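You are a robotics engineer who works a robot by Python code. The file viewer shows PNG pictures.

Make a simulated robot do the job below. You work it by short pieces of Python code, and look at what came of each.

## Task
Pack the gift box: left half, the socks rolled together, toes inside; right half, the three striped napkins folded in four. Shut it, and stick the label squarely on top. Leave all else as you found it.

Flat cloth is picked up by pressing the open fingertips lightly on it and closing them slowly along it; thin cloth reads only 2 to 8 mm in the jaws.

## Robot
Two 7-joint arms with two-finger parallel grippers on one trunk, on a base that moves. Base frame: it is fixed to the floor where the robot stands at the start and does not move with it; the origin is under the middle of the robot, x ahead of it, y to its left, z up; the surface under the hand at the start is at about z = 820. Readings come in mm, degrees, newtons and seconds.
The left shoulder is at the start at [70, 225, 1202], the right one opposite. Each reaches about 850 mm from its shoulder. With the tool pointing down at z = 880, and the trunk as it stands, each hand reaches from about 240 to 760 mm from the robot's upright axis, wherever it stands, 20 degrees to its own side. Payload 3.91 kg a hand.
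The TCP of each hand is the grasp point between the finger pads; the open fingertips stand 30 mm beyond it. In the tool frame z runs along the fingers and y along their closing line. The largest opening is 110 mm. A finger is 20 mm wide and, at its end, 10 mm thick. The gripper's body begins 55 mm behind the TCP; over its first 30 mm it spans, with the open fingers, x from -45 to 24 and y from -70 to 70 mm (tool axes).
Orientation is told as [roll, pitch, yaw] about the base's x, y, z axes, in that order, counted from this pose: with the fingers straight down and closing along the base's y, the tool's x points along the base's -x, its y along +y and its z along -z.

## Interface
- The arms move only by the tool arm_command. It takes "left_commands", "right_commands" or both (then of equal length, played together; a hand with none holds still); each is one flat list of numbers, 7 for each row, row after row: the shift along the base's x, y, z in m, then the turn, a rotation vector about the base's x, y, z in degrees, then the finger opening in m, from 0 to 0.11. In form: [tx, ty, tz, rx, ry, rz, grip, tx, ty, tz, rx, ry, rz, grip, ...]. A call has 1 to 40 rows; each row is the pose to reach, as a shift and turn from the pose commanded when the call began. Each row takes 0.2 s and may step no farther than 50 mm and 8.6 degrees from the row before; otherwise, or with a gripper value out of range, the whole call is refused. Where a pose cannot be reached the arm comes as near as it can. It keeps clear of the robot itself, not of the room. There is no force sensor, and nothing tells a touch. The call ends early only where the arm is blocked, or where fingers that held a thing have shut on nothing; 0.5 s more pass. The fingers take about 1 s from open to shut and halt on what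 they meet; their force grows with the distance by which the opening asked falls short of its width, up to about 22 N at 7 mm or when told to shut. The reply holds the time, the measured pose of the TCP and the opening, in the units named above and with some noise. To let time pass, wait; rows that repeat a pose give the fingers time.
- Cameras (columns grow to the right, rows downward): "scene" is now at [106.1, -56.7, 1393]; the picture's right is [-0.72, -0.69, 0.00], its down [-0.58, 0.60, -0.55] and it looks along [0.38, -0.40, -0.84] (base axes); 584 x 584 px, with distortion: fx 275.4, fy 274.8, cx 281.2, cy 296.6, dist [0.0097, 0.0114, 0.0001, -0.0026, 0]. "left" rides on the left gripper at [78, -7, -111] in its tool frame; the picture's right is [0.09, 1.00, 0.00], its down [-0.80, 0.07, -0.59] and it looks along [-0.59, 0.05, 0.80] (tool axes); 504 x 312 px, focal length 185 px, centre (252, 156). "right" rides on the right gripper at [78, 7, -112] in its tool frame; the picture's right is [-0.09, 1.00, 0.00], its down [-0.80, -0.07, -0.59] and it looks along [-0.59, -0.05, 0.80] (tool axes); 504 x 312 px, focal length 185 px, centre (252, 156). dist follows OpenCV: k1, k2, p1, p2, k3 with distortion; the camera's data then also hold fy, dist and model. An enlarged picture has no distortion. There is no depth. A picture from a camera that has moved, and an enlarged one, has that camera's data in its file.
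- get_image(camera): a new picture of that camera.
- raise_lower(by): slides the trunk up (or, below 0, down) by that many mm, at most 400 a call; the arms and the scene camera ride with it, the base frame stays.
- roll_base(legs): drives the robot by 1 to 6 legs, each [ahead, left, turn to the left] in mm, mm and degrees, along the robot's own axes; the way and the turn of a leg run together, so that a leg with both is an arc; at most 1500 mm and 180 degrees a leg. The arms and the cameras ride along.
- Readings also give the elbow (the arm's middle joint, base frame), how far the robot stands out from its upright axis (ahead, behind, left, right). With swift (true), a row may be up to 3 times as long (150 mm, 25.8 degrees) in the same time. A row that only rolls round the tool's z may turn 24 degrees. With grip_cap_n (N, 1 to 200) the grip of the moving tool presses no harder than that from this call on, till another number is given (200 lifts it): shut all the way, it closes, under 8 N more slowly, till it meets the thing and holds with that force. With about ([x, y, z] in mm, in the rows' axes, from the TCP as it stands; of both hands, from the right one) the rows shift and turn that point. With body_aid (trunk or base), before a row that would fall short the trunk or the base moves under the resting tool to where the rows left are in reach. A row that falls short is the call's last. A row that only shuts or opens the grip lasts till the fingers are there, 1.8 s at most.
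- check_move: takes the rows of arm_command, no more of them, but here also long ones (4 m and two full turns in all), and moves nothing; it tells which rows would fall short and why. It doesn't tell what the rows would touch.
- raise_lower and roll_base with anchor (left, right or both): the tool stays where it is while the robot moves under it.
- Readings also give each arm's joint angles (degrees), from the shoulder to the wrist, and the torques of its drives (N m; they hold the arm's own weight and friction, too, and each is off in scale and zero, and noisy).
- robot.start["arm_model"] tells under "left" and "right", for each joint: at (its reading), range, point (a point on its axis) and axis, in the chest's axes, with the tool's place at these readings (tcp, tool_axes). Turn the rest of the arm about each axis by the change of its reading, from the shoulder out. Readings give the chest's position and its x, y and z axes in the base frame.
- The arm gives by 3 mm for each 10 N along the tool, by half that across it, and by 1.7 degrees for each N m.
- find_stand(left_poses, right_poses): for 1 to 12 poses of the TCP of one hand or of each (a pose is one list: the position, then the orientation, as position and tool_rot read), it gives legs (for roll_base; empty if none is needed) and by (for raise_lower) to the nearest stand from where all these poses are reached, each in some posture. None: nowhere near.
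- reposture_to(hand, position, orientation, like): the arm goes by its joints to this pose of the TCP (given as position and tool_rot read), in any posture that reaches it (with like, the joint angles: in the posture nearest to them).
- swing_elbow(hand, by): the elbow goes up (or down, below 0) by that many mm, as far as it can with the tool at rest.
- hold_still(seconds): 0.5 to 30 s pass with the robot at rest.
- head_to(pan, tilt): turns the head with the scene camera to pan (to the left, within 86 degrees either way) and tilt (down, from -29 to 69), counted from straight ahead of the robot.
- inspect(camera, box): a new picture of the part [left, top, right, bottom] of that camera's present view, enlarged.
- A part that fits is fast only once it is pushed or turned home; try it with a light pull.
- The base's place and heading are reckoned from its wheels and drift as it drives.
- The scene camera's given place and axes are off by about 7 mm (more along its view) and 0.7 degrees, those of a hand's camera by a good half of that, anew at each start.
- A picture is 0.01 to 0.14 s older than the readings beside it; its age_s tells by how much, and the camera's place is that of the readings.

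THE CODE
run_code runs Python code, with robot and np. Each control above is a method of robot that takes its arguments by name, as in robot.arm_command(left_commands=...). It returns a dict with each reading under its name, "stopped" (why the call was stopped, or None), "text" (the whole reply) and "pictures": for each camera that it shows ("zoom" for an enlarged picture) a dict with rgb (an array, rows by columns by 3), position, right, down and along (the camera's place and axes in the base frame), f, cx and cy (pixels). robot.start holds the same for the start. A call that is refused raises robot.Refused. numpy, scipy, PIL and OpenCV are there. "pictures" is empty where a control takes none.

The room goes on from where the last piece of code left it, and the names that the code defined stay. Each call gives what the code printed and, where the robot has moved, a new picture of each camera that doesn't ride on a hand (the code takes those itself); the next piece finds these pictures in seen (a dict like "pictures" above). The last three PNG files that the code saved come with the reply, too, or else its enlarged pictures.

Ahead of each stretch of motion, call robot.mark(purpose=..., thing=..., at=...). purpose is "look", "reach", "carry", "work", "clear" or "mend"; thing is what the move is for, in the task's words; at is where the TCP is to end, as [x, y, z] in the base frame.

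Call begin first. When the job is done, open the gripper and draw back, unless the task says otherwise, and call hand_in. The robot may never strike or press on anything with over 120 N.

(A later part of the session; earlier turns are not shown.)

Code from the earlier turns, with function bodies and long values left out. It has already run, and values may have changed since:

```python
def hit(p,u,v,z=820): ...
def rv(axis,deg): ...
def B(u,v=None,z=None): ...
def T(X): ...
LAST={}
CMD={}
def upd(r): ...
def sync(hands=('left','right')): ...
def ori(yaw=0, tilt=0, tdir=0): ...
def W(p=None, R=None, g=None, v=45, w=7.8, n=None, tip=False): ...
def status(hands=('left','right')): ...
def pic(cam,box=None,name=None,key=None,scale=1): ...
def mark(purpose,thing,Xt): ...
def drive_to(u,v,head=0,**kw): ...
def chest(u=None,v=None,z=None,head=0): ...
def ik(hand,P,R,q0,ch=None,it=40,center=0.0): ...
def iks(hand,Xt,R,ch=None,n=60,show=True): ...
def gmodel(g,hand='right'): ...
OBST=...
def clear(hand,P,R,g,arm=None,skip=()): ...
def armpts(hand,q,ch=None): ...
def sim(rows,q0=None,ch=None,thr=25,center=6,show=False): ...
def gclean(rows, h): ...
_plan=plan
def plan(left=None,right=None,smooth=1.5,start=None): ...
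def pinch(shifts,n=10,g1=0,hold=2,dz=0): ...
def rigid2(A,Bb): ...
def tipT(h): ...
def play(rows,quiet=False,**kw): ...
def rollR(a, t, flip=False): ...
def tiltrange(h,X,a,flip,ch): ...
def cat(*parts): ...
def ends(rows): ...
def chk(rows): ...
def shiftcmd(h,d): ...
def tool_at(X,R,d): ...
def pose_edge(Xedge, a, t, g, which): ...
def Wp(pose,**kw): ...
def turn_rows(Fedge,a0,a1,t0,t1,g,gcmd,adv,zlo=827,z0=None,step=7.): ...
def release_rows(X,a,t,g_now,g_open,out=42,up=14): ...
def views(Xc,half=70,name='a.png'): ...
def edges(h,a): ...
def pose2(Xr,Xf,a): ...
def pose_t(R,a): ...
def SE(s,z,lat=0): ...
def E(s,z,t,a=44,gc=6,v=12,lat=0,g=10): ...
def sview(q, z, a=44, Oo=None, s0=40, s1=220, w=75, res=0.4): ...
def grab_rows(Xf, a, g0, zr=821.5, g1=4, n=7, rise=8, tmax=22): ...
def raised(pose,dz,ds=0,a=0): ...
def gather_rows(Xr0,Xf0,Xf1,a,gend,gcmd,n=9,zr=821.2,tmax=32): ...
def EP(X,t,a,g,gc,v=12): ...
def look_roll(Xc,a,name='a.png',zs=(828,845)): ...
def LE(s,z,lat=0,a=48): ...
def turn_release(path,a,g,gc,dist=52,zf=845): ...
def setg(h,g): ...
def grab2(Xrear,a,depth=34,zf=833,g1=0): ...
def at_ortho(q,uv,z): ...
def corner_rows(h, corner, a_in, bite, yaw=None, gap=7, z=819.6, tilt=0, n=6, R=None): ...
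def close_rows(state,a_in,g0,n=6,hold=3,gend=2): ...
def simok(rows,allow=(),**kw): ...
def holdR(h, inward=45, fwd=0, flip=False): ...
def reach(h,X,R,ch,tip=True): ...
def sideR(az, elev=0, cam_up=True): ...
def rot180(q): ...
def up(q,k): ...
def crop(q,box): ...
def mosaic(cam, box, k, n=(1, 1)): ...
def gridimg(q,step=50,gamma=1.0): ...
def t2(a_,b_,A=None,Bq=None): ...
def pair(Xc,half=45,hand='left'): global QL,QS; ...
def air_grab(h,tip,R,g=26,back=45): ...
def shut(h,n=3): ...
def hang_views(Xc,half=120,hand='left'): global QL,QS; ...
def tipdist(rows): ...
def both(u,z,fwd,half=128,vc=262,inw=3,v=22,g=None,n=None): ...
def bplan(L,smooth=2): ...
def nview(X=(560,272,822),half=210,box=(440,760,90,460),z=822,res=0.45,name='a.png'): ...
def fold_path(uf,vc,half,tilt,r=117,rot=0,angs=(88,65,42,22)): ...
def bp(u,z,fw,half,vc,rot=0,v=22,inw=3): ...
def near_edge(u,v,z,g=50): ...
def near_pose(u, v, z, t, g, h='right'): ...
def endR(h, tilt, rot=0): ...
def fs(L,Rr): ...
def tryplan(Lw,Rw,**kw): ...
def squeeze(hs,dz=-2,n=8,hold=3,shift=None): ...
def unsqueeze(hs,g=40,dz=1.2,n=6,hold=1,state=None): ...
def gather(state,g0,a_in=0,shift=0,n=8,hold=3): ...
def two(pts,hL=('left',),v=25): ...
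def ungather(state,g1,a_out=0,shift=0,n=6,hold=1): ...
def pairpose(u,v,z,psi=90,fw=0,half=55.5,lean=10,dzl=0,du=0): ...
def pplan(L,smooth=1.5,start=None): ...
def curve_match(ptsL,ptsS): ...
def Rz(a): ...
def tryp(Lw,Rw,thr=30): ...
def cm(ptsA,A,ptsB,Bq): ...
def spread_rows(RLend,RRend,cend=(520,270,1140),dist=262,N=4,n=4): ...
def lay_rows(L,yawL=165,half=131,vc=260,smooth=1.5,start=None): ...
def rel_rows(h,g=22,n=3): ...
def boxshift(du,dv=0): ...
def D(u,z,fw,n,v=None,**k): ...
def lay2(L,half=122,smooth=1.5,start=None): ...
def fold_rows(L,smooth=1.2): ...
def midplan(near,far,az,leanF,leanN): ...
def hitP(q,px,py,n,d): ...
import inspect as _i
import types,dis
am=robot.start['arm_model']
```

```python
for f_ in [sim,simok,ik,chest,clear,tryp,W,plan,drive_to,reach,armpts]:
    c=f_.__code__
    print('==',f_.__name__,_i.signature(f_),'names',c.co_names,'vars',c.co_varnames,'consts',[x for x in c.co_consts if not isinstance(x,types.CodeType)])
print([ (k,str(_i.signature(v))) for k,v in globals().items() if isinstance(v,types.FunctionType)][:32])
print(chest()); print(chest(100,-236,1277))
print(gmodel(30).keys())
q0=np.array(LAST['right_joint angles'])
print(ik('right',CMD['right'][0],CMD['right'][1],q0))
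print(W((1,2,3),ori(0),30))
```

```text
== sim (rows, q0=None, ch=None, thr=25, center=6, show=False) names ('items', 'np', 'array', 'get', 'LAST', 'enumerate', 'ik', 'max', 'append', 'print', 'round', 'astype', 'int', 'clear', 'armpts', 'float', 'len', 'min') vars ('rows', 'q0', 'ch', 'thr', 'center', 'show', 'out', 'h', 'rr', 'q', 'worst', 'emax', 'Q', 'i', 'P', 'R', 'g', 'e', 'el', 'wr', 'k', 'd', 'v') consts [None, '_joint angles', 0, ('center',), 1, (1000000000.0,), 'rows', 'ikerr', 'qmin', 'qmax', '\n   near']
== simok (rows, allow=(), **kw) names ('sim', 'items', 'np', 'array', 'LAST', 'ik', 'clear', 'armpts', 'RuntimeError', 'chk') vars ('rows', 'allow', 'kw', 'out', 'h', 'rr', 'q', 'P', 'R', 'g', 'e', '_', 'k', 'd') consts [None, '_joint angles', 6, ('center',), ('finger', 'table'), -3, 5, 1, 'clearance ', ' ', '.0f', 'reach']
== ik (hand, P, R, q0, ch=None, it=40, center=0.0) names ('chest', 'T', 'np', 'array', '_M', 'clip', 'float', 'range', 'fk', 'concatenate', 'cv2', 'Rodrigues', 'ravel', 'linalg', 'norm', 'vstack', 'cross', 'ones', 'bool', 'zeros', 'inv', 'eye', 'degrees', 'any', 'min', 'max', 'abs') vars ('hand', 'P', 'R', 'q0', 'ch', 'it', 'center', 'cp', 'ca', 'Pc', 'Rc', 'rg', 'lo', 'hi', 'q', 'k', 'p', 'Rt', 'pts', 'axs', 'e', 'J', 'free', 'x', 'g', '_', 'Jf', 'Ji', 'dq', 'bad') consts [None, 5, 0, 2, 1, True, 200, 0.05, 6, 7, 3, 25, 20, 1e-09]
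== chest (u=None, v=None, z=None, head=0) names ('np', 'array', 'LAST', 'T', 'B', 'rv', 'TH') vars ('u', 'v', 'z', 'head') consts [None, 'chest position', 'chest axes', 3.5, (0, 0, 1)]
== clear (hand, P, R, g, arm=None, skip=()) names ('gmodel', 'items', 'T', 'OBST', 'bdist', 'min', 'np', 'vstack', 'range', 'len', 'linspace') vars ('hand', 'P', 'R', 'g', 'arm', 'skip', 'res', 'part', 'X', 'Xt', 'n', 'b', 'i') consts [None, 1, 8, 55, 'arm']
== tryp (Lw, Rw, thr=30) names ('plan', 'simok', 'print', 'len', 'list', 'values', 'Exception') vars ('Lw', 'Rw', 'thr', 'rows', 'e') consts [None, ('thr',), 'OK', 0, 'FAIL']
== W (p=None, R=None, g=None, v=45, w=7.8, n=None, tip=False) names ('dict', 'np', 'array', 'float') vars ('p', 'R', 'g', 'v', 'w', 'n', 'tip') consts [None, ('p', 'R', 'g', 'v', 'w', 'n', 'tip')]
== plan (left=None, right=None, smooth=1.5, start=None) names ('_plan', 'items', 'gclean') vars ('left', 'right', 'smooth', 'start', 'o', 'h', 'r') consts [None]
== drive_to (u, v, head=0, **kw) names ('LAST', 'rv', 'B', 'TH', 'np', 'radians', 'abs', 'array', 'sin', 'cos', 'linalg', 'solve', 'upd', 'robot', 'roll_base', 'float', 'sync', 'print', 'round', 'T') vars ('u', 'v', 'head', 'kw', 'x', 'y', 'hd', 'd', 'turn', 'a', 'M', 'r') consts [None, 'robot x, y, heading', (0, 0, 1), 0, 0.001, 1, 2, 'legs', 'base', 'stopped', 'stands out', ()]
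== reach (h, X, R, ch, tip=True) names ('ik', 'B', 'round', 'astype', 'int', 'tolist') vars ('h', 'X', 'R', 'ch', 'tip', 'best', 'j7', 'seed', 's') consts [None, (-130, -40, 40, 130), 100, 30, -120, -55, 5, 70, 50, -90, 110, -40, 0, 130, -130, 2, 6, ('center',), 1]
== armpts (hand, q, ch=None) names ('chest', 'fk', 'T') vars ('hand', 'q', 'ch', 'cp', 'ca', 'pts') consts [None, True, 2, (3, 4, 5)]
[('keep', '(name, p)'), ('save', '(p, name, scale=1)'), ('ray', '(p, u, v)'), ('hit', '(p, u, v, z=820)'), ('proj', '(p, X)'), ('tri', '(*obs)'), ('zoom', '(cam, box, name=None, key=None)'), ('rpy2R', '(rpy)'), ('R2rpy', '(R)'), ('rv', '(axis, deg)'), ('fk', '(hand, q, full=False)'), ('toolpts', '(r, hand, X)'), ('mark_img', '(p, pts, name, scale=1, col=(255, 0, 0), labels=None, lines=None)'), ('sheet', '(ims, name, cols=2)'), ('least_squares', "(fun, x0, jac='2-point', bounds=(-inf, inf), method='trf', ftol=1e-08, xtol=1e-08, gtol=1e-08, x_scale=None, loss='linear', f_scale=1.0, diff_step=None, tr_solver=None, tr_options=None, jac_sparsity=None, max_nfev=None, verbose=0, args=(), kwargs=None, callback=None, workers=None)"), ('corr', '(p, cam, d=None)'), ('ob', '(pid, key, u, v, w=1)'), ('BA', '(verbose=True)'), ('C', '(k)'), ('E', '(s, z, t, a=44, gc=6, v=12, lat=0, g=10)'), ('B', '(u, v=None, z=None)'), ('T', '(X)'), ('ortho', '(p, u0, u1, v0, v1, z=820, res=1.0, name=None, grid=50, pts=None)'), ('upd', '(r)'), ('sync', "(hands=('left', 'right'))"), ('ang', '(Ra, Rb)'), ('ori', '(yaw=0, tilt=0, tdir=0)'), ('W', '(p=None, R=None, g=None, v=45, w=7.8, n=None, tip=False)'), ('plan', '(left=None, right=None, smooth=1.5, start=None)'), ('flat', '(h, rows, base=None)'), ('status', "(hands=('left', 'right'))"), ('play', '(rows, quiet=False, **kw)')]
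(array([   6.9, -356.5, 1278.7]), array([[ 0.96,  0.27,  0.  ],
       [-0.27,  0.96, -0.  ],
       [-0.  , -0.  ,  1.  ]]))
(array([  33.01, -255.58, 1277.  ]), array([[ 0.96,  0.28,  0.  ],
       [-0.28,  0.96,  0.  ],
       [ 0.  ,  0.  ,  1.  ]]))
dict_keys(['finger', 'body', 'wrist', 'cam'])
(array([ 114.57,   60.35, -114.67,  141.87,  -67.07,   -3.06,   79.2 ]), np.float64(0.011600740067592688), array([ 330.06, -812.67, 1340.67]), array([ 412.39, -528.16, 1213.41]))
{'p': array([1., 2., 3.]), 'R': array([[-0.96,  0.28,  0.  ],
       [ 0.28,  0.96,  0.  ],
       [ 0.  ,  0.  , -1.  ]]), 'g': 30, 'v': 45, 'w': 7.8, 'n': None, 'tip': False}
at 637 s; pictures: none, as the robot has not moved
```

```python
RTB=np.stack([B((1,0,0))-B((0,0,0)),B((0,1,0))-B((0,0,0)),np.array([0,0,1.])],1)  # table->base rotation
BX=dict(o=np.array([622,-235.5,898.]),yaw=1.0,L=200.,hw=183.5,fw=179.,fl=72.)
def bxR(): return rv((0,0,1),BX['yaw'])
def bx(p): return BX['o']+bxR()@np.array(p,float)
def lidax(phi):
    c,s=np.cos(np.radians(phi)),np.sin(np.radians(phi))
    return np.array([-c,0,s]),np.array([-s,0,-c])
def cs(a): return np.cos(np.radians(a)),np.sin(np.radians(a))
def Rzx(z,x):
    z=np.array(z,float);z/=np.linalg.norm(z);x=np.array(x,float);x=x-z*(x@z);x/=np.linalg.norm(x)
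    return RTB@bxR()@np.stack([x,np.cross(z,x),z],1)
SG={'left':1,'right':-1}
def front_pose(h,phi,th,beta=45,r=52,inn=22,cam=1,back=0,off=0):
    s,n=lidax(phi);o=np.array([0,SG[h],0.]);c,si=cs(th);f=c*s+si*n;m=-si*s+c*n
    cb,sb=cs(beta);z=-(cb*f+sb*o);x=cam*(-sb*f+cb*o)
    p=BX['L']*s+r*f+(BX['fw']-inn)*o-back*z+off*m
    return bx(p),Rzx(z,x)
def side_pose(h,phi,al,tau=45,s0=143,d0=50,cam=1,back=0,off=0):
    s,n=lidax(phi);o=np.array([0,SG[h],0.]);c,si=cs(al);d=c*o+si*n;m=-si*o+c*n
    ct,st=cs(tau);z=-(ct*s+st*d);x=cam*(-st*s+ct*d)   # cam=1: camera outward/down
    p=s0*s+d0*d+BX['hw']*o-back*z+off*m
    return bx(p),Rzx(z,x)
RG=np.array(am['left']['range'])
def track(h,poses,ch,q0=None,center=6):
    q=np.array(LAST[h+'_joint angles']) if q0 is None else np.array(q0,float)
    out=[]
    for p,R in poses:
        for _ in range(2): q,e,el,wr=ik(h,B(p),R,q,ch,center=center)
        out.append((q.copy(),e,el,wr))
    return out
def show(o,idx=None):
    for i,(q,e,el,wr) in enumerate(o):
        if idx is None or i in idx: print('  ',i,q.round().astype(int),'e',round(e,1),'el',el.round().astype(int),'wr',wr.round().astype(int))
for bu,cz in [(100,1277),(150,1277),(150,1370)]:
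    ch=chest(bu,-236,cz)
    for beta in (45,):
        print('front',bu,cz,beta)
        o=track('right',[front_pose('right',90,t,beta) for t in range(0,131,10)],ch); show(o,[0,5,9,13])
    for tau,cam in ((45,1),(70,1),(45,-1),(70,-1)):
        print('side',bu,cz,tau,cam)
        q0=np.array(LAST['right_joint angles']); 
        if cam<0: q0[6]-=180
        o=track('right',[side_pose('right',90,t,tau,cam=cam) for t in range(0,121,10)],ch,q0); show(o,[0,5,9,12])
```

```text
front 100 1277 45
   0 [ 111   56 -106   94  -55   45   53] e 0.0 el [ 344 -696 1338] wr [ 627 -527 1284]
   5 [ 90  85 -96 128 -23   8  23] e 0.0 el [ 217 -756 1277] wr [ 484 -529 1218]
   9 [  61   84 -101  127   28    9  -26] e 0.0 el [ 214 -755 1250] wr [ 441 -530 1098]
   13 [ 38  61 -91  99  60  36 -48] e 0.0 el [ 270 -712 1151] wr [ 484 -529  978]
side 100 1277 45 1
   0 [ 101   60 -113   86  -52   46   37] e 0.0 el [ 335 -709 1303] wr [ 628 -603 1175]
   5 [ 82  83 -92 124 -37  -5  85] e 0.0 el [ 227 -754 1269] wr [ 486 -540 1175]
   9 [ 78  62 -85 133 -68 -48 148] e 0.0 el [ 327 -714 1248] wr [ 441 -422 1175]
   12 [ 57  50 -66 125 -82 -65 170] e 62.6 el [ 348 -677 1174] wr [ 454 -393 1147]
side 100 1277 70 1
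   0 [  88   63 -111   81  -25   66   47] e 0.0 el [ 321 -719 1268] wr [ 629 -647 1106]
   5 [ 60  89 -92 124   5   3  70] e 0.0 el [ 191 -758 1265] wr [ 453 -569 1106]
   9 [ 43  65 -93 134  59 -54  38] e 0.0 el [ 269 -721 1171] wr [ 397 -423 1106]
   12 [ -8 -12 -37 121  73 -18 -36] e 0.0 el [ 144 -386  987] wr [ 425 -308 1106]
side 100 1277 45 -1
   0 [ 102   60 -115   87  -50   46 -142] e 0.0 el [ 335 -709 1307] wr [ 628 -603 1175]
   5 [ 84  83 -94 124 -37  -5 -94] e 0.0 el [ 228 -754 1271] wr [ 486 -540 1175]
   9 [ 82  62 -89 133 -67 -48 -31] e 0.0 el [ 328 -713 1257] wr [ 441 -422 1175]
   12 [ 123   13 -131  122  -76  -22   43] e 0.0 el [ 426 -510 1428] wr [ 464 -330 1175]
side 100 1277 70 -1
   0 [  90   63 -113   81  -22   66 -132] e 0.0 el [ 321 -719 1270] wr [ 629 -647 1106]
   5 [  62   89  -95  124    6    3 -110] e 0.0 el [ 191 -758 1266] wr [ 453 -569 1106]
   9 [  47   65  -97  134   60  -55 -141] e 0.0 el [ 275 -722 1176] wr [ 397 -423 1106]
   12 [  18   37  -66  123   82  -50 -170] e 63.8 el [ 255 -626 1043] wr [ 422 -375 1085]
front 150 1277 45
   0 [ 112   64 -105  107  -55   42   57] e 0.0 el [ 358 -721 1329] wr [ 627 -527 1284]
   5 [ 91  94 -98 138 -24   7  22] e 0.0 el [ 220 -759 1276] wr [ 484 -529 1218]
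   9 [  59   90 -106  135   31   11  -31] e 0.0 el [ 232 -759 1265] wr [ 441 -530 1098]
   13 [ 34  66 -93 107  62  37 -53] e 0.0 el [ 298 -725 1163] wr [ 484 -529  978]
side 150 1277 45 1
   0 [ 102   69 -112   99  -52   41   39] e 0.0 el [ 343 -732 1298] wr [ 628 -603 1175]
   5 [ 83  91 -95 134 -36  -6  85] e 0.0 el [ 233 -759 1275] wr [ 486 -540 1175]
   9 [ 66  63 -72 141 -80 -53 158] e 0.0 el [ 364 -716 1221] wr [ 441 -422 1175]
   12 [ 42  54 -56 136 -82 -73 170] e 72.1 el [ 355 -692 1145] wr [ 446 -401 1136]
side 150 1277 70 1
   0 [  91   72 -114   93  -26   62   45] e 0.0 el [ 330 -739 1273] wr [ 629 -647 1106]
   5 [  61   97 -100  132    9    4   65] e 0.0 el [ 204 -759 1283] wr [ 453 -569 1106]
   9 [ 36  63 -98 141  79 -48  19] e 0.0 el [ 309 -716 1151] wr [ 397 -423 1106]
   12 [-19 -11 -42 129  72 -11 -38] e 0.0 el [ 139 -387  997] wr [ 425 -308 1106]
side 150 1277 45 -1
   0 [ 103   69 -114   99  -52   41 -141] e 0.0 el [ 343 -732 1300] wr [ 628 -603 1175]
   5 [ 84  91 -96 134 -36  -6 -95] e 0.0 el [ 233 -759 1275] wr [ 486 -540 1175]
   9 [ 67  63 -74 142 -80 -53 -22] e 0.0 el [ 365 -717 1224] wr [ 441 -422 1175]
   12 [ 128    6 -133  131  -75  -19   57] e 0.0 el [ 463 -474 1454] wr [ 464 -330 1175]
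side 150 1277 70 -1
   0 [  92   72 -116   93  -24   62 -134] e 0.0 el [ 330 -738 1275] wr [ 629 -647 1106]
   5 [  62   97 -101  132    9    4 -115] e 0.0 el [ 204 -759 1283] wr [ 453 -569 1106]
   9 [  37   63  -99  141   79  -48 -161] e 0.0 el [ 312 -716 1152] wr [ 397 -423 1106]
   12 [   4   39  -64  131   82  -38 -170] e 75.0 el [ 248 -636 1037] wr [ 417 -384 1073]
front 150 1370 45
   0 [ 101   64 -109  106  -47   35   52] e 0.0 el [ 368 -720 1394] wr [ 627 -527 1284]
   5 [  72   88 -101  131   -8    4    8] e 0.0 el [ 245 -758 1360] wr [ 484 -529 1218]
   9 [  41   78 -101  121   41   16  -36] e 0.0 el [ 272 -748 1307] wr [ 441 -530 1098]
   13 [ 20  53 -82  88  64  47 -50] e 0.0 el [ 289 -686 1187] wr [ 484 -529  978]
side 150 1370 45 1
   0 [  90   65 -115   93  -41   38   35] e 0.0 el [ 365 -722 1364] wr [ 628 -603 1175]
   5 [ 63  85 -96 126 -18 -11  72] e 0.0 el [ 260 -756 1349] wr [ 486 -540 1175]
   9 [ 51  70 -88 134 -17 -62 104] e 0.0 el [ 314 -734 1296] wr [ 441 -422 1175]
   12 [ 18  40 -49 125 -36 -99 117] e 0.0 el [ 306 -639 1146] wr [ 464 -330 1175]
side 150 1370 70 1
   0 [  78   64 -116   83  -13   63   43] e 0.0 el [ 362 -721 1333] wr [ 629 -647 1106]
   5 [ 42  84 -96 119  22   6  58] e 0.0 el [ 252 -755 1334] wr [ 453 -569 1106]
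   9 [ 18  58 -87 126  70 -36  28] e 0.0 el [ 276 -702 1203] wr [ 397 -423 1106]
   12 [-19  -1 -41 115  71 -12 -16] e 0.0 el [ 136 -440 1083] wr [ 425 -308 1106]
side 150 1370 45 -1
   0 [  92   64 -118   93  -40   39 -144] e 0.0 el [ 366 -722 1368] wr [ 628 -603 1175]
   5 [  65   85  -98  126  -18  -11 -108] e 0.0 el [ 261 -756 1350] wr [ 486 -540 1175]
   9 [ 53  70 -90 134 -17 -62 -76] e 0.0 el [ 316 -734 1299] wr [ 441 -422 1175]
   12 [  16   37  -45  125  -43 -100  -60] e 0.0 el [ 300 -630 1137] wr [ 464 -330 1175]
side 150 1370 70 -1
   0 [  79   64 -118   83  -11   63 -135] e 0.0 el [ 363 -721 1336] wr [ 629 -647 1106]
   5 [  45   84  -99  119   22    6 -121] e 0.0 el [ 253 -755 1334] wr [ 453 -569 1106]
   9 [  22   58  -91  126   72  -37 -151] e 0.0 el [ 286 -702 1208] wr [ 397 -423 1106]
   12 [  -4   24  -59  113   82  -25 -170] e 41.4 el [ 210 -565 1090] wr [ 417 -341 1080]
at 637 s; pictures: none, as the robot has not moved
```

```python
def marg(o): 
    Q=np.array([x[0] for x in o]); m=np.minimum(Q-RG[:,0],RG[:,1]-Q).min(0)
    return m.round().astype(int), round(max(x[1] for x in o),1), np.abs(np.diff(Q,axis=0)).max().round()
def Hposes(h,tau=30,s0=158,d0=50,phi1=35):
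    return [side_pose(h,90,a,tau,s0,d0,cam=-1) for a in np.linspace(0,92,13)]+[side_pose(h,p,92,tau,s0,d0,cam=-1) for p in np.linspace(85,phi1,11)]
def Fposes(h,phi0=40):
    return [front_pose(h,p,t,90,48,-14,cam=1) for p,t in zip(np.linspace(phi0,20,13),np.linspace(0,100,13))]
for bu in (0,50,100):
  for cz in (1200,1277,1350):
    ch=chest(bu,-236,cz)
    q0=np.array(LAST['right_joint angles']); q0[6]-=180
    o=track('right',Hposes('right'),ch,q0); print(bu,cz,'H',marg(o)); show(o,[0,12,23])
    o2=track('right',Fposes('right'),ch,o[-1][0]); print('   F',marg(o2)); show(o2,[0,12])
```

```text
0 1200 H (array([53, 54, 17,  7,  6, 50, 17]), np.float64(0.0), np.float64(61.0))
   0 [ 115   31 -127   56  -65   58 -149] e 0.0 el [ 316 -599 1302] wr [ 628 -564 1221]
   12 [ 117   43 -108  104  -71   -7  -29] e 0.0 el [ 280 -649 1301] wr [ 480 -416 1221]
   23 [  27   56  -89  126   77  -30 -155] e 0.0 el [ 154 -696 1036] wr [ 278 -420  964]
   F (array([115,  64,  56,  36,  77,  46,  53]), np.float64(0.0), np.float64(12.0))
   0 [ 52  82 -70 107  -7  66  15] e 0.0 el [ 122 -753 1169] wr [ 439 -622 1057]
   12 [  53   71  -91   93   -1   69 -119] e 0.0 el [ 163 -736 1130] wr [ 432 -622  919]
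0 1277 H (array([64, 56, 23, 14,  8, 52, 25]), np.float64(0.0), np.float64(39.0))
   0 [ 106   33 -123   57  -59   51 -147] e 0.0 el [ 323 -610 1339] wr [ 628 -564 1221]
   12 [ 100   45 -100  103  -69  -19  -33] e 0.0 el [ 292 -658 1313] wr [ 480 -416 1221]
   23 [  21   50  -88  112   75  -23 -147] e 0.0 el [ 145 -677 1085] wr [ 278 -420  964]
   F (array([107,  72,  51,  45,  67,  42,  52]), np.float64(0.0), np.float64(11.0))
   0 [ 41  75 -66  99 -17  67  -1] e 0.0 el [ 139 -744 1211] wr [ 439 -622 1057]
   12 [  48   61  -96   79    8   73 -120] e 0.0 el [ 190 -712 1169] wr [ 432 -622  919]
0 1350 H (array([73, 56, 24, 23, 10, 56, 25]), np.float64(0.0), np.float64(29.0))
   0 [  97   33 -123   55  -52   48 -147] e 0.0 el [ 331 -607 1374] wr [ 628 -564 1221]
   12 [ 82  46 -91 100 -65 -30 -41] e 0.0 el [ 291 -660 1321] wr [ 480 -416 1221]
   23 [  17   43  -88   96   74  -18 -139] e 0.0 el [ 139 -650 1129] wr [ 278 -420  964]
   F (array([104,  72,  50,  56,  58,  36,  56]), np.float64(0.0), np.float64(10.0))
   0 [ 38  67 -68  88 -26  69 -16] e 0.0 el [ 160 -727 1249] wr [ 439 -622 1057]
   12 [  41   49  -97   61   19   79 -116] e 0.0 el [ 207 -674 1192] wr [ 432 -622  919]
50 1200 H (array([48, 48,  2,  2,  2,  2, 28]), np.float64(11.6), np.float64(89.0))
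   0 [ 117   44 -120   74  -68   48 -144] e 0.0 el [ 328 -652 1298] wr [ 628 -564 1221]
   12 [ 122   47 -110  116  -73   -7  -22] e 0.0 el [ 308 -666 1310] wr [ 480 -416 1221]
   23 [  97   34 -145  135  -55 -113   10] e 0.6 el [ 376 -616 1218] wr [ 278 -420  965]
   F (array([45, 14,  2,  2,  2,  2,  2]), np.float64(259.4), np.float64(55.0))
   0 [ 117    7 -145  142  -82 -113  170] e 233.7 el [ 394 -484 1322] wr [ 297 -405 1043]
   12 [  99   11 -145  142  -82 -113   35] e 238.8 el [ 416 -506 1230] wr [ 243 -412  996]
50 1277 H (array([62, 68, 13,  7,  6, 49, 17]), np.float64(0.0), np.float64(65.0))
   0 [ 108   45 -118   75  -61   42 -144] e 0.0 el [ 336 -659 1338] wr [ 628 -564 1221]
   12 [ 103   50 -103  115  -71  -21  -26] e 0.0 el [ 325 -675 1321] wr [ 480 -416 1221]
   23 [   2   50  -76  118   74  -14 -155] e 0.0 el [ 134 -678 1072] wr [ 278 -420  964]
   F (array([91, 64, 58, 35, 71, 45, 41]), np.float64(0.0), np.float64(12.0))
   0 [ 25  82 -56 108 -11  66  -1] e 0.0 el [ 154 -754 1233] wr [ 439 -622 1057]
   12 [  41   68  -89   88   -3   70 -131] e 0.0 el [ 206 -729 1179] wr [ 432 -622  919]
50 1350 H (array([68, 67, 26, 16,  9, 53, 26]), np.float64(0.0), np.float64(40.0))
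   0 [  99   44 -118   73  -53   38 -144] e 0.0 el [ 346 -656 1378] wr [ 628 -564 1221]
   12 [ 83  51 -93 111 -67 -33 -34] e 0.0 el [ 324 -678 1324] wr [ 480 -416 1221]
   23 [   2   44  -77  102   74   -9 -146] e 0.0 el [ 134 -652 1121] wr [ 278 -420  964]
   F (array([89, 74, 51, 46, 59, 40, 45]), np.float64(0.0), np.float64(11.0))
   0 [ 23  73 -57  98 -25  67 -18] e 0.0 el [ 172 -740 1259] wr [ 439 -622 1057]
   12 [  38   57  -96   72   10   75 -127] e 0.0 el [ 232 -698 1208] wr [ 432 -622  919]
100 1200 H (array([42, 37,  2,  2,  2,  2, 32]), np.float64(46.5), np.float64(50.0))
   0 [ 119   54 -116   89  -69   42 -140] e 0.0 el [ 341 -690 1287] wr [ 628 -564 1221]
   12 [ 127   51 -112  127  -74   -7  -14] e 0.0 el [ 338 -679 1317] wr [ 480 -416 1221]
   23 [  97   37 -145  142  -51 -113    3] e 22.0 el [ 416 -631 1215] wr [ 292 -417  984]
   F (array([48, 12,  2,  2,  2,  2,  2]), np.float64(252.3), np.float64(45.0))
   0 [ 115    3 -145  142  -82 -113  170] e 239.1 el [ 449 -460 1313] wr [ 338 -399 1035]
   12 [  94    9 -145  142  -82 -113   32] e 233.5 el [ 469 -493 1209] wr [ 276 -408  988]
100 1277 H (array([61, 53,  2,  2,  6,  2, 32]), np.float64(33.6), np.float64(75.0))
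   0 [ 109   55 -115   90  -62   35 -140] e 0.0 el [ 348 -695 1331] wr [ 628 -564 1221]
   12 [ 106   53 -105  126  -74  -22  -18] e 0.0 el [ 359 -687 1328] wr [ 480 -416 1221]
   23 [  85   30 -145  129  -52 -113   10] e 33.6 el [ 433 -600 1239] wr [ 297 -411  995]
   F (array([67, 29,  2,  2,  2,  2, 11]), np.float64(244.7), np.float64(12.0))
   0 [ 103    6 -145  142  -82 -113  161] e 233.0 el [ 465 -476 1332] wr [ 305 -403 1083]
   12 [  86   13 -145  142  -82 -113   23] e 244.7 el [ 464 -514 1243] wr [ 248 -414 1052]
100 1350 H (array([54, 66, 18,  8,  7, 50, 18]), np.float64(0.0), np.float64(50.0))
   0 [ 100   54 -116   87  -54   32 -142] e 0.0 el [ 359 -691 1376] wr [ 628 -564 1221]
   12 [ 83  55 -94 122 -70 -36 -27] e 0.0 el [ 359 -691 1327] wr [ 480 -416 1221]
   23 [ -12   43  -68  106   72    0 -151] e 0.0 el [ 128 -650 1123] wr [ 278 -420  964]
   F (array([70, 69, 54, 38, 62, 43, 35]), np.float64(0.0), np.float64(12.0))
   0 [  4  78 -44 106 -22  65 -20] e 0.0 el [ 190 -750 1279] wr [ 439 -622 1057]
   12 [  33   62  -93   81    3   72 -137] e 0.0 el [ 256 -715 1219] wr [ 432 -622  919]
at 637 s; pictures: none, as the robot has not moved
```

```python
def Hposes(h,tau=30,s0=158,d0=50,phi1=42,cam=-1):
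    return [side_pose(h,90,a,tau,s0,d0,cam=cam) for a in np.linspace(0,92,13)]+[side_pose(h,p,92,tau,s0,d0,cam=cam) for p in np.linspace(85,phi1,11)]
for tau,s0,d0,cam in((27,163,47,-1),(15,172,40,1)):
 print('tau',tau,cam)
 for bu in (-70,-35,0):
  for cz in (1277,1350,1420):
    ch=chest(bu,-236,cz)
    q0=np.array(LAST['right_joint angles']); 
    if cam<0:q0[6]-=180
    o=track('right',Hposes('right',tau,s0,d0,cam=cam),ch,q0); print(bu,cz,'H',*marg(o)); show(o,[0,12,23])
```

```text
tau 27 -1
-70 1277 H [68 35  2 22 16 39 33] 0.2 24.0
   0 [  99   12 -145   24  -44   76 -139] e 0.2 el [ 295 -510 1307] wr [ 627 -552 1230]
   12 [  99   35 -100   81  -68  -12  -44] e 0.0 el [ 254 -615 1316] wr [ 492 -417 1230]
   23 [  59   53 -113  112   59  -49 -123] e 0.0 el [ 163 -687 1170] wr [ 289 -420 1021]
-70 1350 H [76 35  3 17 20 42 35] 0.0 19.0
   0 [  90   12 -144   19  -34   73 -134] e 0.0 el [ 296 -507 1334] wr [ 628 -552 1230]
   12 [ 85  36 -92  79 -64 -21 -50] e 0.0 el [ 255 -617 1329] wr [ 492 -417 1230]
   23 [  47   47 -108   99   60  -42 -122] e 0.0 el [ 156 -665 1197] wr [ 289 -420 1021]
-70 1420 H [83 38  2 23 24 49 44] 7.5 15.0
   0 [  86   15 -145   27  -15   66 -119] e 7.5 el [ 288 -490 1340] wr [ 622 -550 1232]
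   12 [ 73  34 -86  74 -57 -27 -59] e 0.0 el [ 249 -611 1348] wr [ 492 -417 1230]
   23 [  38   40 -104   84   60  -35 -117] e 0.0 el [ 148 -635 1227] wr [ 289 -420 1021]
-35 1277 H [65 45 16 19 15 55 23] 0.0 28.0
   0 [ 104   22 -131   41  -59   60 -149] e 0.0 el [ 314 -556 1335] wr [ 628 -552 1230]
   12 [ 101   39 -102   91  -69  -13  -38] e 0.0 el [ 275 -634 1322] wr [ 492 -417 1230]
   23 [  52   54 -111  117   68  -47 -133] e 0.0 el [ 182 -691 1156] wr [ 289 -420 1021]
-35 1350 H [74 44 17 28 17 58 24] 0.0 22.0
   0 [  96   21 -130   38  -52   57 -148] e 0.0 el [ 320 -554 1367] wr [ 628 -552 1230]
   12 [ 86  40 -93  89 -65 -23 -45] e 0.0 el [ 277 -637 1332] wr [ 492 -417 1230]
   23 [  41   48 -106  103   67  -40 -129] e 0.0 el [ 172 -671 1187] wr [ 289 -420 1021]
-35 1420 H [83 41 16 28 19 57 26] 0.0 17.0
   0 [  86   18 -131   30  -44   58 -146] e 0.0 el [ 324 -536 1390] wr [ 628 -552 1230]
   12 [ 72  39 -86  83 -59 -30 -54] e 0.0 el [ 269 -632 1347] wr [ 492 -417 1230]
   23 [  33   41 -103   88   65  -34 -123] e 0.0 el [ 163 -643 1221] wr [ 289 -420 1021]
0 1277 H [63 55 24 14 10 53 25] 0.0 38.0
   0 [ 107   32 -123   58  -61   49 -147] e 0.0 el [ 324 -604 1345] wr [ 628 -552 1230]
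   12 [ 103   43 -103  101  -70  -14  -33] e 0.0 el [ 297 -650 1328] wr [ 492 -417 1230]
   23 [  42   56 -105  121   74  -42 -143] e 0.0 el [ 190 -695 1137] wr [ 289 -420 1021]
0 1350 H [72 55 24 23 12 56 25] 0.0 26.0
   0 [  98   32 -123   56  -55   46 -147] e 0.0 el [ 332 -603 1380] wr [ 628 -552 1230]
   12 [ 86  44 -94  98 -66 -25 -40] e 0.0 el [ 299 -653 1336] wr [ 492 -417 1230]
   23 [  33   50 -102  108   72  -36 -137] e 0.0 el [ 180 -676 1174] wr [ 289 -420 1021]
0 1420 H [80 52 23 32 15 60 25] 0.0 20.0
   0 [  90   29 -124   50  -48   45 -147] e 0.0 el [ 341 -589 1410] wr [ 628 -552 1230]
   12 [ 71  43 -87  92 -60 -33 -50] e 0.0 el [ 290 -650 1348] wr [ 492 -417 1230]
   23 [  27   43 -100   93   69  -30 -130] e 0.0 el [ 173 -649 1212] wr [ 289 -420 1021]
tau 15 1
-70 1277 H [65 30  2 24 12 47 30] 24.5 25.0
   0 [ 102    7 -145   27  -58   68   34] e 24.5 el [ 283 -518 1359] wr [ 610 -501 1253]
   12 [ 105   25 -110   65  -72    8  133] e 0.0 el [ 272 -566 1346] wr [ 536 -417 1254]
   23 [  67   61 -107  120   20  -57   82] e 0.0 el [ 147 -712 1209] wr [ 301 -422 1070]
-70 1350 H [76 30  2 19 14 50 37] 10.8 19.0
   0 [  93    7 -145   21  -51   65   37] e 10.8 el [ 300 -457 1325] wr [ 617 -506 1254]
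   12 [  93   26 -101   63  -70   -2  129] e 0.0 el [ 279 -571 1362] wr [ 536 -417 1254]
   23 [  55   54 -106  109   35  -51   73] e 0.0 el [ 154 -691 1237] wr [ 301 -422 1070]
-70 1420 H [84 30  2 18 16 53 47] 43.8 16.0
   0 [  86    7 -145   20  -40   62   45] e 43.8 el [ 290 -446 1342] wr [ 607 -491 1237]
   12 [ 80  25 -92  57 -68 -12 121] e 0.0 el [ 277 -565 1375] wr [ 536 -417 1254]
   23 [  45   47 -103   96   40  -44   71] e 0.0 el [ 151 -666 1264] wr [ 301 -422 1070]
-35 1277 H [63 38 16 18 12 55 25] 0.0 29.0
   0 [ 105   15 -131   37  -71   52   25] e 0.0 el [ 322 -522 1343] wr [ 627 -508 1254]
   12 [ 107   30 -110   78  -72    6  139] e 0.0 el [ 293 -594 1353] wr [ 536 -417 1254]
   23 [  66   63 -112  125   34  -59   72] e 0.0 el [ 173 -717 1208] wr [ 301 -422 1070]
-35 1350 H [73 39 20 26 13 58 32] 0.0 22.0
   0 [  97   16 -127   36  -66   46   27] e 0.0 el [ 327 -526 1375] wr [ 627 -508 1254]
   12 [  94   32 -102   75  -71   -4  135] e 0.0 el [ 301 -599 1368] wr [ 536 -417 1254]
   23 [  52   56 -109  113   45  -52   65] e 0.0 el [ 177 -696 1233] wr [ 301 -422 1070]
-35 1420 H [82 36 19 27 16 63 42] 0.0 18.0
   0 [  88   13 -128   29  -59   46   28] e 0.0 el [ 330 -511 1400] wr [ 627 -508 1254]
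   12 [ 81  31 -93  70 -68 -14 128] e 0.0 el [ 299 -595 1378] wr [ 536 -417 1254]
   23 [  42   49 -105  100   48  -45   65] e 0.0 el [ 173 -672 1260] wr [ 301 -422 1070]
0 1277 H [60 50 25 12 11 53 20] 0.0 40.0
   0 [ 109   27 -122   57  -71   40   32] e 0.0 el [ 334 -579 1357] wr [ 627 -508 1254]
   12 [ 110   35 -110   88  -73    4  144] e 0.0 el [ 313 -616 1358] wr [ 536 -417 1254]
   23 [  63   63 -117  129   52  -59   58] e 0.0 el [ 203 -717 1200] wr [ 301 -422 1070]
0 1350 H [70 50 27 21 13 56 28] 0.0 28.0
   0 [ 100   27 -120   56  -65   34   32] e 0.0 el [ 342 -582 1389] wr [ 627 -508 1254]
   12 [  96   36 -103   86  -71   -6  141] e 0.0 el [ 322 -621 1372] wr [ 536 -417 1254]
   23 [  47   56 -110  117   57  -51   55] e 0.0 el [ 200 -698 1224] wr [ 301 -422 1070]
0 1420 H [79 48 27 31 15 60 37] 0.0 20.0
   0 [  91   25 -120   51  -60   32   31] e 0.0 el [ 349 -572 1419] wr [ 627 -508 1254]
   12 [ 81  36 -94  81 -69 -16 134] e 0.0 el [ 321 -619 1381] wr [ 536 -417 1254]
   23 [  37   50 -105  104   56  -44   58] e 0.0 el [ 192 -677 1254] wr [ 301 -422 1070]
at 637 s; pictures: none, as the robot has not moved
```

```python
BXH=dict(tau=18,s0=169,d0=43,cam=1)
p,R=side_pose('right',90,0,**BXH)
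mark('reach','gift box lid: side flaps',p)
r=robot.raise_lower(by=82); upd(r); sync(); print(r['stopped'])
drive_to(0,-236,0.5)
status()
q=pic('scene',None,'s.png',scale=2)
```

```text
None
base [   1.4 -235.3    0. ] 0.6 None [390.0, 260.0, 570.0, 550.0]
left T [ 340.8  -37.5 1111. ] tip [ 345.9  -42.6 1081.9] err [0. 0. 0.] aerr 0.0 open 30.4 q [ 114   69 -113  142  -70   -2   70] elb [ 180  267 1403]
right T [ 342.2 -387.6 1112.2] tip [ 347.4 -382.3 1083.1] err [0. 0. 0.] aerr 0.0 open 30.1 q [ 115   60 -115  142  -67   -3   80] elb [ 227 -708 1423]
at 640 s; pictures: scene, s.png
```

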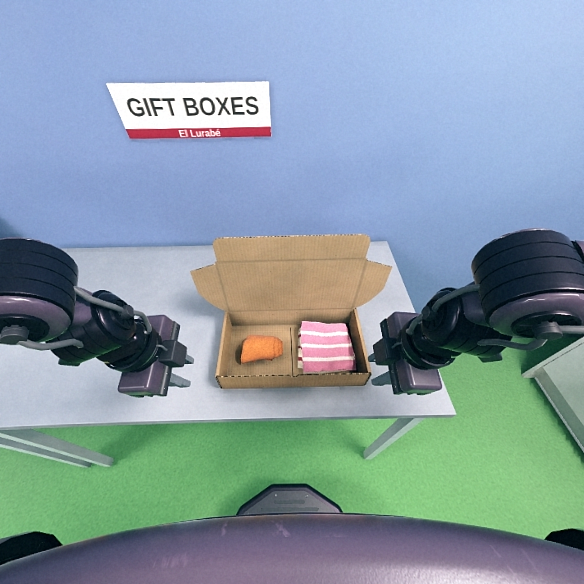

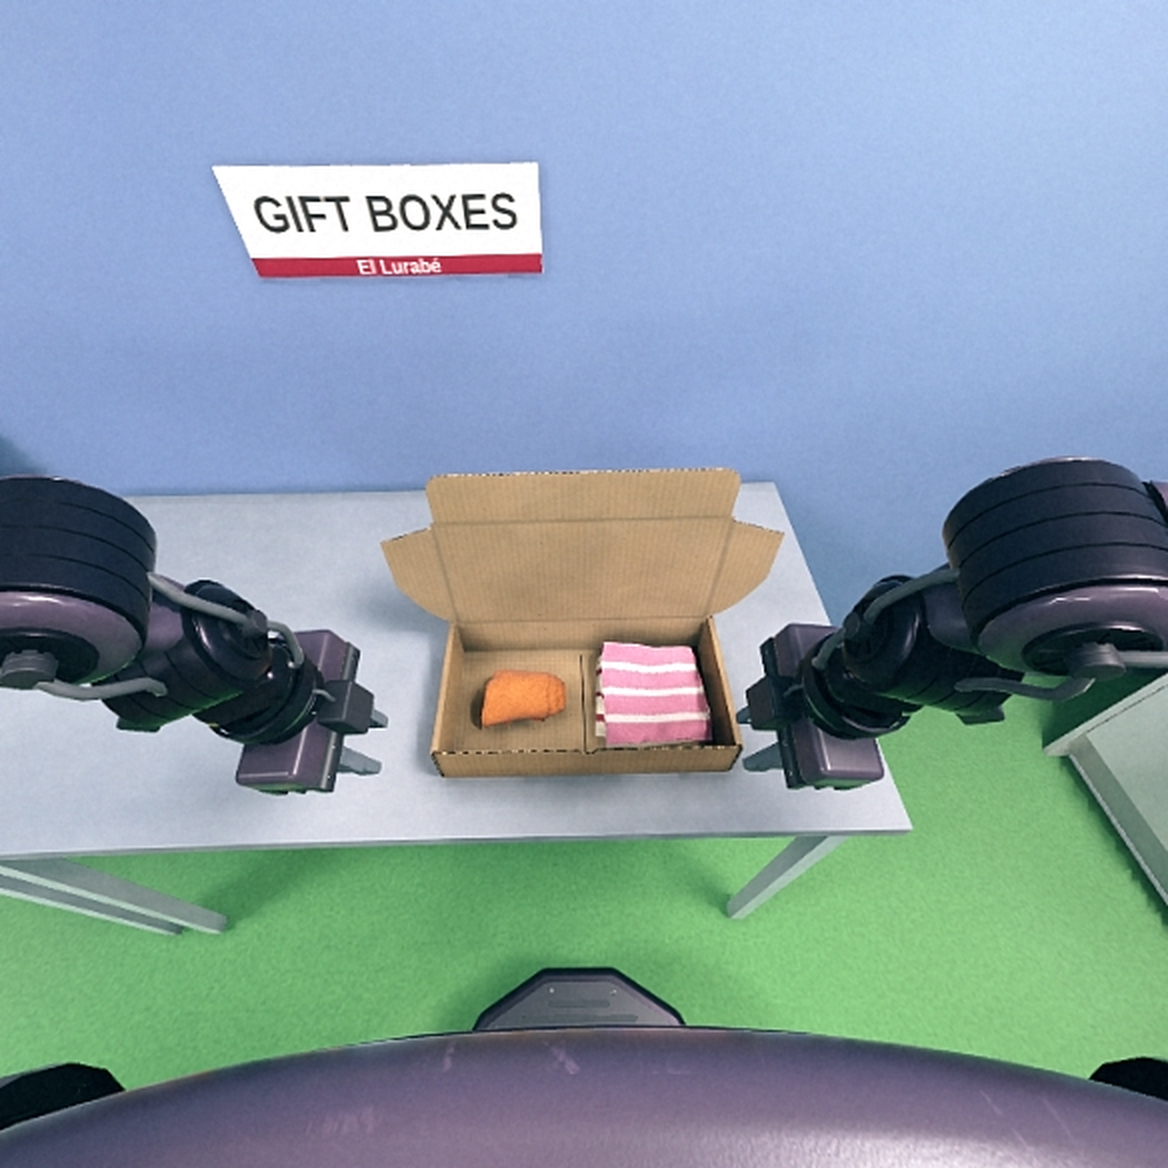

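```python
S1=pic('scene',[185,220,400,400],'a.png')
L1=pic('left',None,'b.png',scale=2)
R1=pic('right',None,'c.png',scale=2)
```

```text
at 640 s; pictures: a.png, b.png, c.png
```

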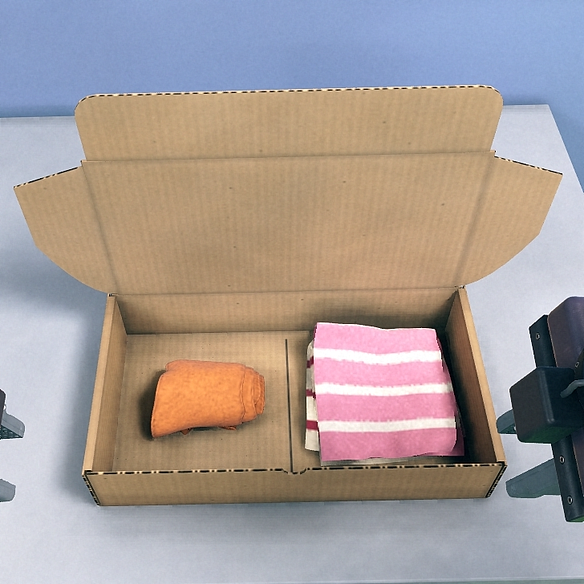

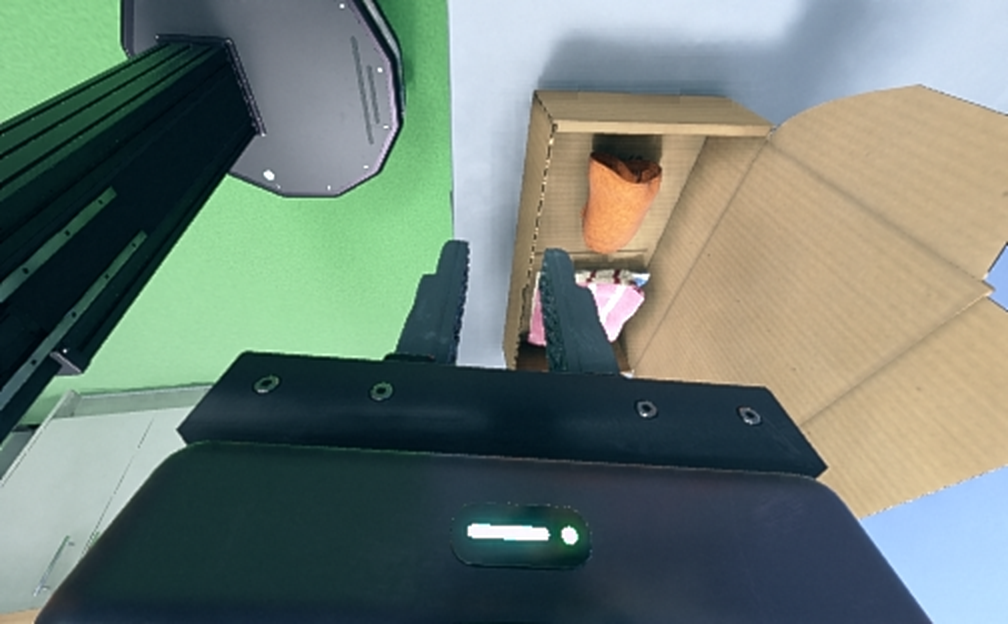

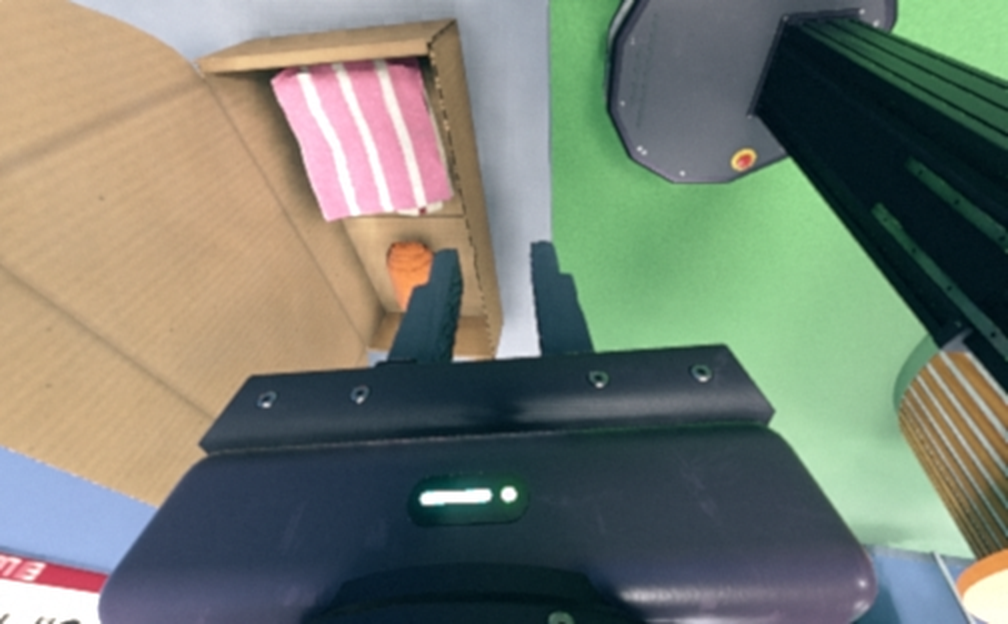

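```python
SL=pic('scene',[185,255,265,335],'a.png')
LL=pic('left',[370,20,504,170],'b.png')
L2=pic('left',[245,30,405,130],'c.png')
print(SL['rgb'].shape,LL['rgb'].shape,L2['rgb'].shape)
```

```text
(584, 584, 3) (312, 504, 3) (312, 504, 3)
at 640 s; pictures: a.png, b.png, c.png
```

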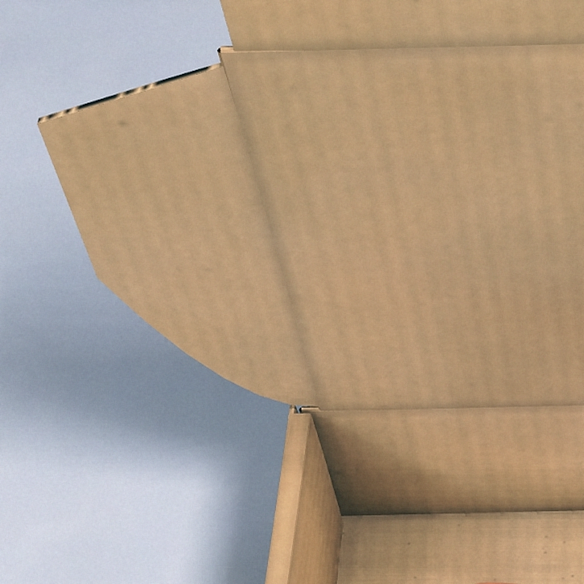

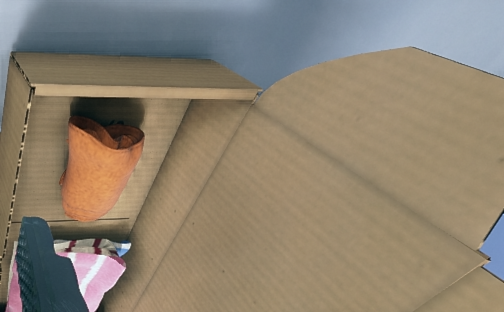

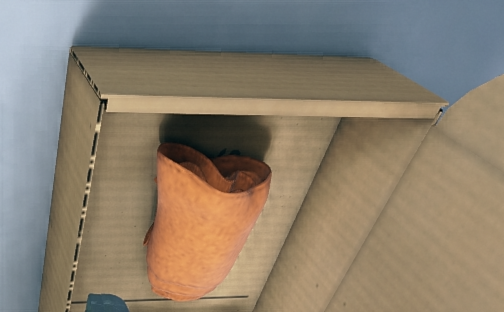

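```python
for n_,a_,A_,b_,B_ in [('lid corner',(219,48),SL,(490,259),LL),('flap start',(221,64),SL,(477,250),LL),('flap low corner',(98,279),SL,(412,47),LL),('wall back in',(311,414),SL,(434,119),L2),('wall back out',(289,414),SL,(447,104),L2),('FL top',(82,470),S1,(103,96),L2),('FL bot',(98,504),S1,(72,48),L2),('floor back L',(341,516),SL,(341,117),L2)]:
    print(n_,t2(a_,b_,A_,B_))
SR=pic('scene',[318,255,398,335],'a.png')
RR=pic('right',[0,0,150,93],'b.png')
R2=pic('right',[90,0,250,99],'c.png')
```

```text
lid corner (array([ 616.5,  -54.9, 1100.4]), [0.5, 0.5])
flap start (array([ 615.8,  -54.4, 1093.9]), [0.6, 0.6])
flap low corner (array([612.3,  12. , 990.7]), [0.8, 0.8])
wall back in (array([614.5, -52.4, 903.2]), [0.6, 0.6])
wall back out (array([614.2, -43.6, 905. ]), [1.4, 1.4])
FL top (array([416.9, -47.5, 903.8]), [0.4, 0.4])
FL bot (array([416.9, -48.1, 825.4]), [0.7, 0.7])
floor back L (array([582.2, -64.3, 873.1]), [2.1, 2.1])
at 640 s; pictures: a.png, b.png, c.png
```

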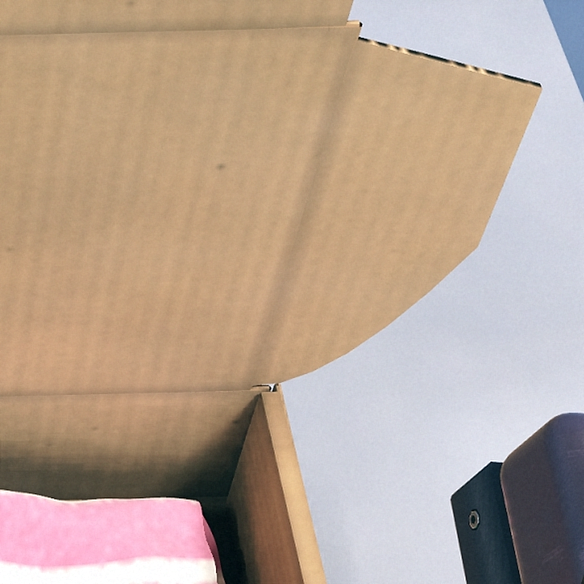

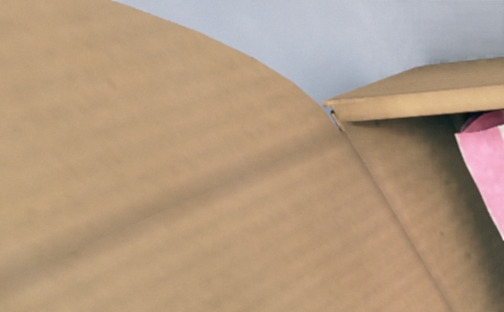

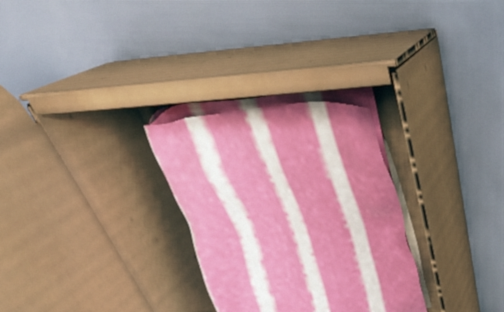

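```python
for n_,a_,A_,b_,B_ in [('wall back in',(262,393),SR,(339,121),RR),('wall back out',(283,391),SR,(325,102),RR),('FR top',(506,465),S1,(393,66),R2),('FR bot',(487,497),S1,(435,30),R2)]:
    print(n_,t2(a_,b_,A_,B_))
for n_,px,q_,z in [('FL bot',(98,504),S1,821),('FR bot',(487,497),S1,821),('FLb L',(72,48),L2,821),('FRb R',(435,30),R2,821),('BLb',(372,58),L2,821),('BRb',(110,63),R2,821),('FLt',(82,470),S1,899),('FRt',(506,465),S1,899),('FLt L',(103,96),L2,899),('FRt R',(393,66),R2,899)]:
    print(n_,T(hit(q_,*px,z)).round(1))
K1=dict(SL=SL,LL=LL,L2=L2,SR=SR,RR=RR,R2=R2,S1=S1,L1=L1,R1=R1)
```

```text
wall back in (array([ 620. , -422.2,  904.9]), [0.5, 0.5])
wall back out (array([ 620. , -430.4,  906.3]), [0.4, 0.4])
FR top (array([ 420.7, -432.2,  906.7]), [0.7, 0.7])
FR bot (array([ 421.9, -432.4,  828.4]), [0.3, 0.3])
FL bot [417.9 -46.9 821. ]
FR bot [ 424.6 -434.6  821. ]
FLb L [418.8 -49.5 821. ]
FRb R [ 424.3 -431.3  821. ]
BLb [623.1 -45.3 821. ]
BRb [ 630.7 -427.8  821. ]
FLt [419.4 -46.2 899. ]
FRt [ 423.5 -434.8  899. ]
FLt L [418.1 -49.1 899. ]
FRt R [ 424.2 -430.7  899. ]
at 640 s; pictures: none, as the robot has not moved
```

```python
BX['o']=np.array([622.5,-237.5,899.]);BX['yaw']=0.9
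boxshift(-1,10)
OBST['lid']=([618,-421,898],[627,-55,1175]);OBST['flaps']=([617,-492,905],[628,16,1080])
def pre(h):
    p,R=side_pose(h,90,0,back=65,**BXH)
    m=p+np.array([-110,SG[h]*8,6])
    return [W(m,R,40),W(p,R,40)]
rows=plan(pre('left'),pre('right'))
simok(rows,thr=40)
mark('reach','gift box lid: side flaps',side_pose('right',90,0,**BXH)[0])
play(rows)
L3=pic('left',None,'b.png',scale=2)
R3=pic('right',None,'c.png',scale=2)
S3=pic('scene',[165,190,420,400],'a.png')
```

```text
left rows 9 ikerr 0.0 qmin [ 105   30 -118   58  -71    0   31] qmax [ 112   68 -110  139  -69   37   68] 
   near {('finger', 'flaps'): (19, 7)}
right rows 9 ikerr 0.0 qmin [ 105   31 -120   55  -71   -1   27] qmax [ 114   65 -112  139  -68   40   75] 
   near {('finger', 'flaps'): (19, 7)}
t 643.2 rows 9
left T [ 620.3    7.7 1129.1] tip [ 620.5   -1.4 1100.5] err [ 1.7 -1.3 -0.7] aerr 0.2 open 40.3 q [ 106   32 -117   60  -70   36   32] elb [ 322  140 1422]
right T [ 627.1 -485.5 1128.4] tip [ 626.9 -476.3 1099.9] err [ 0.7 -1.5 -1.4] aerr 0.2 open 40.3 q [ 107   33 -122   59  -68   40   29] elb [ 328 -603 1426]
at 643 s; pictures: scene, b.png, c.png, a.png
```

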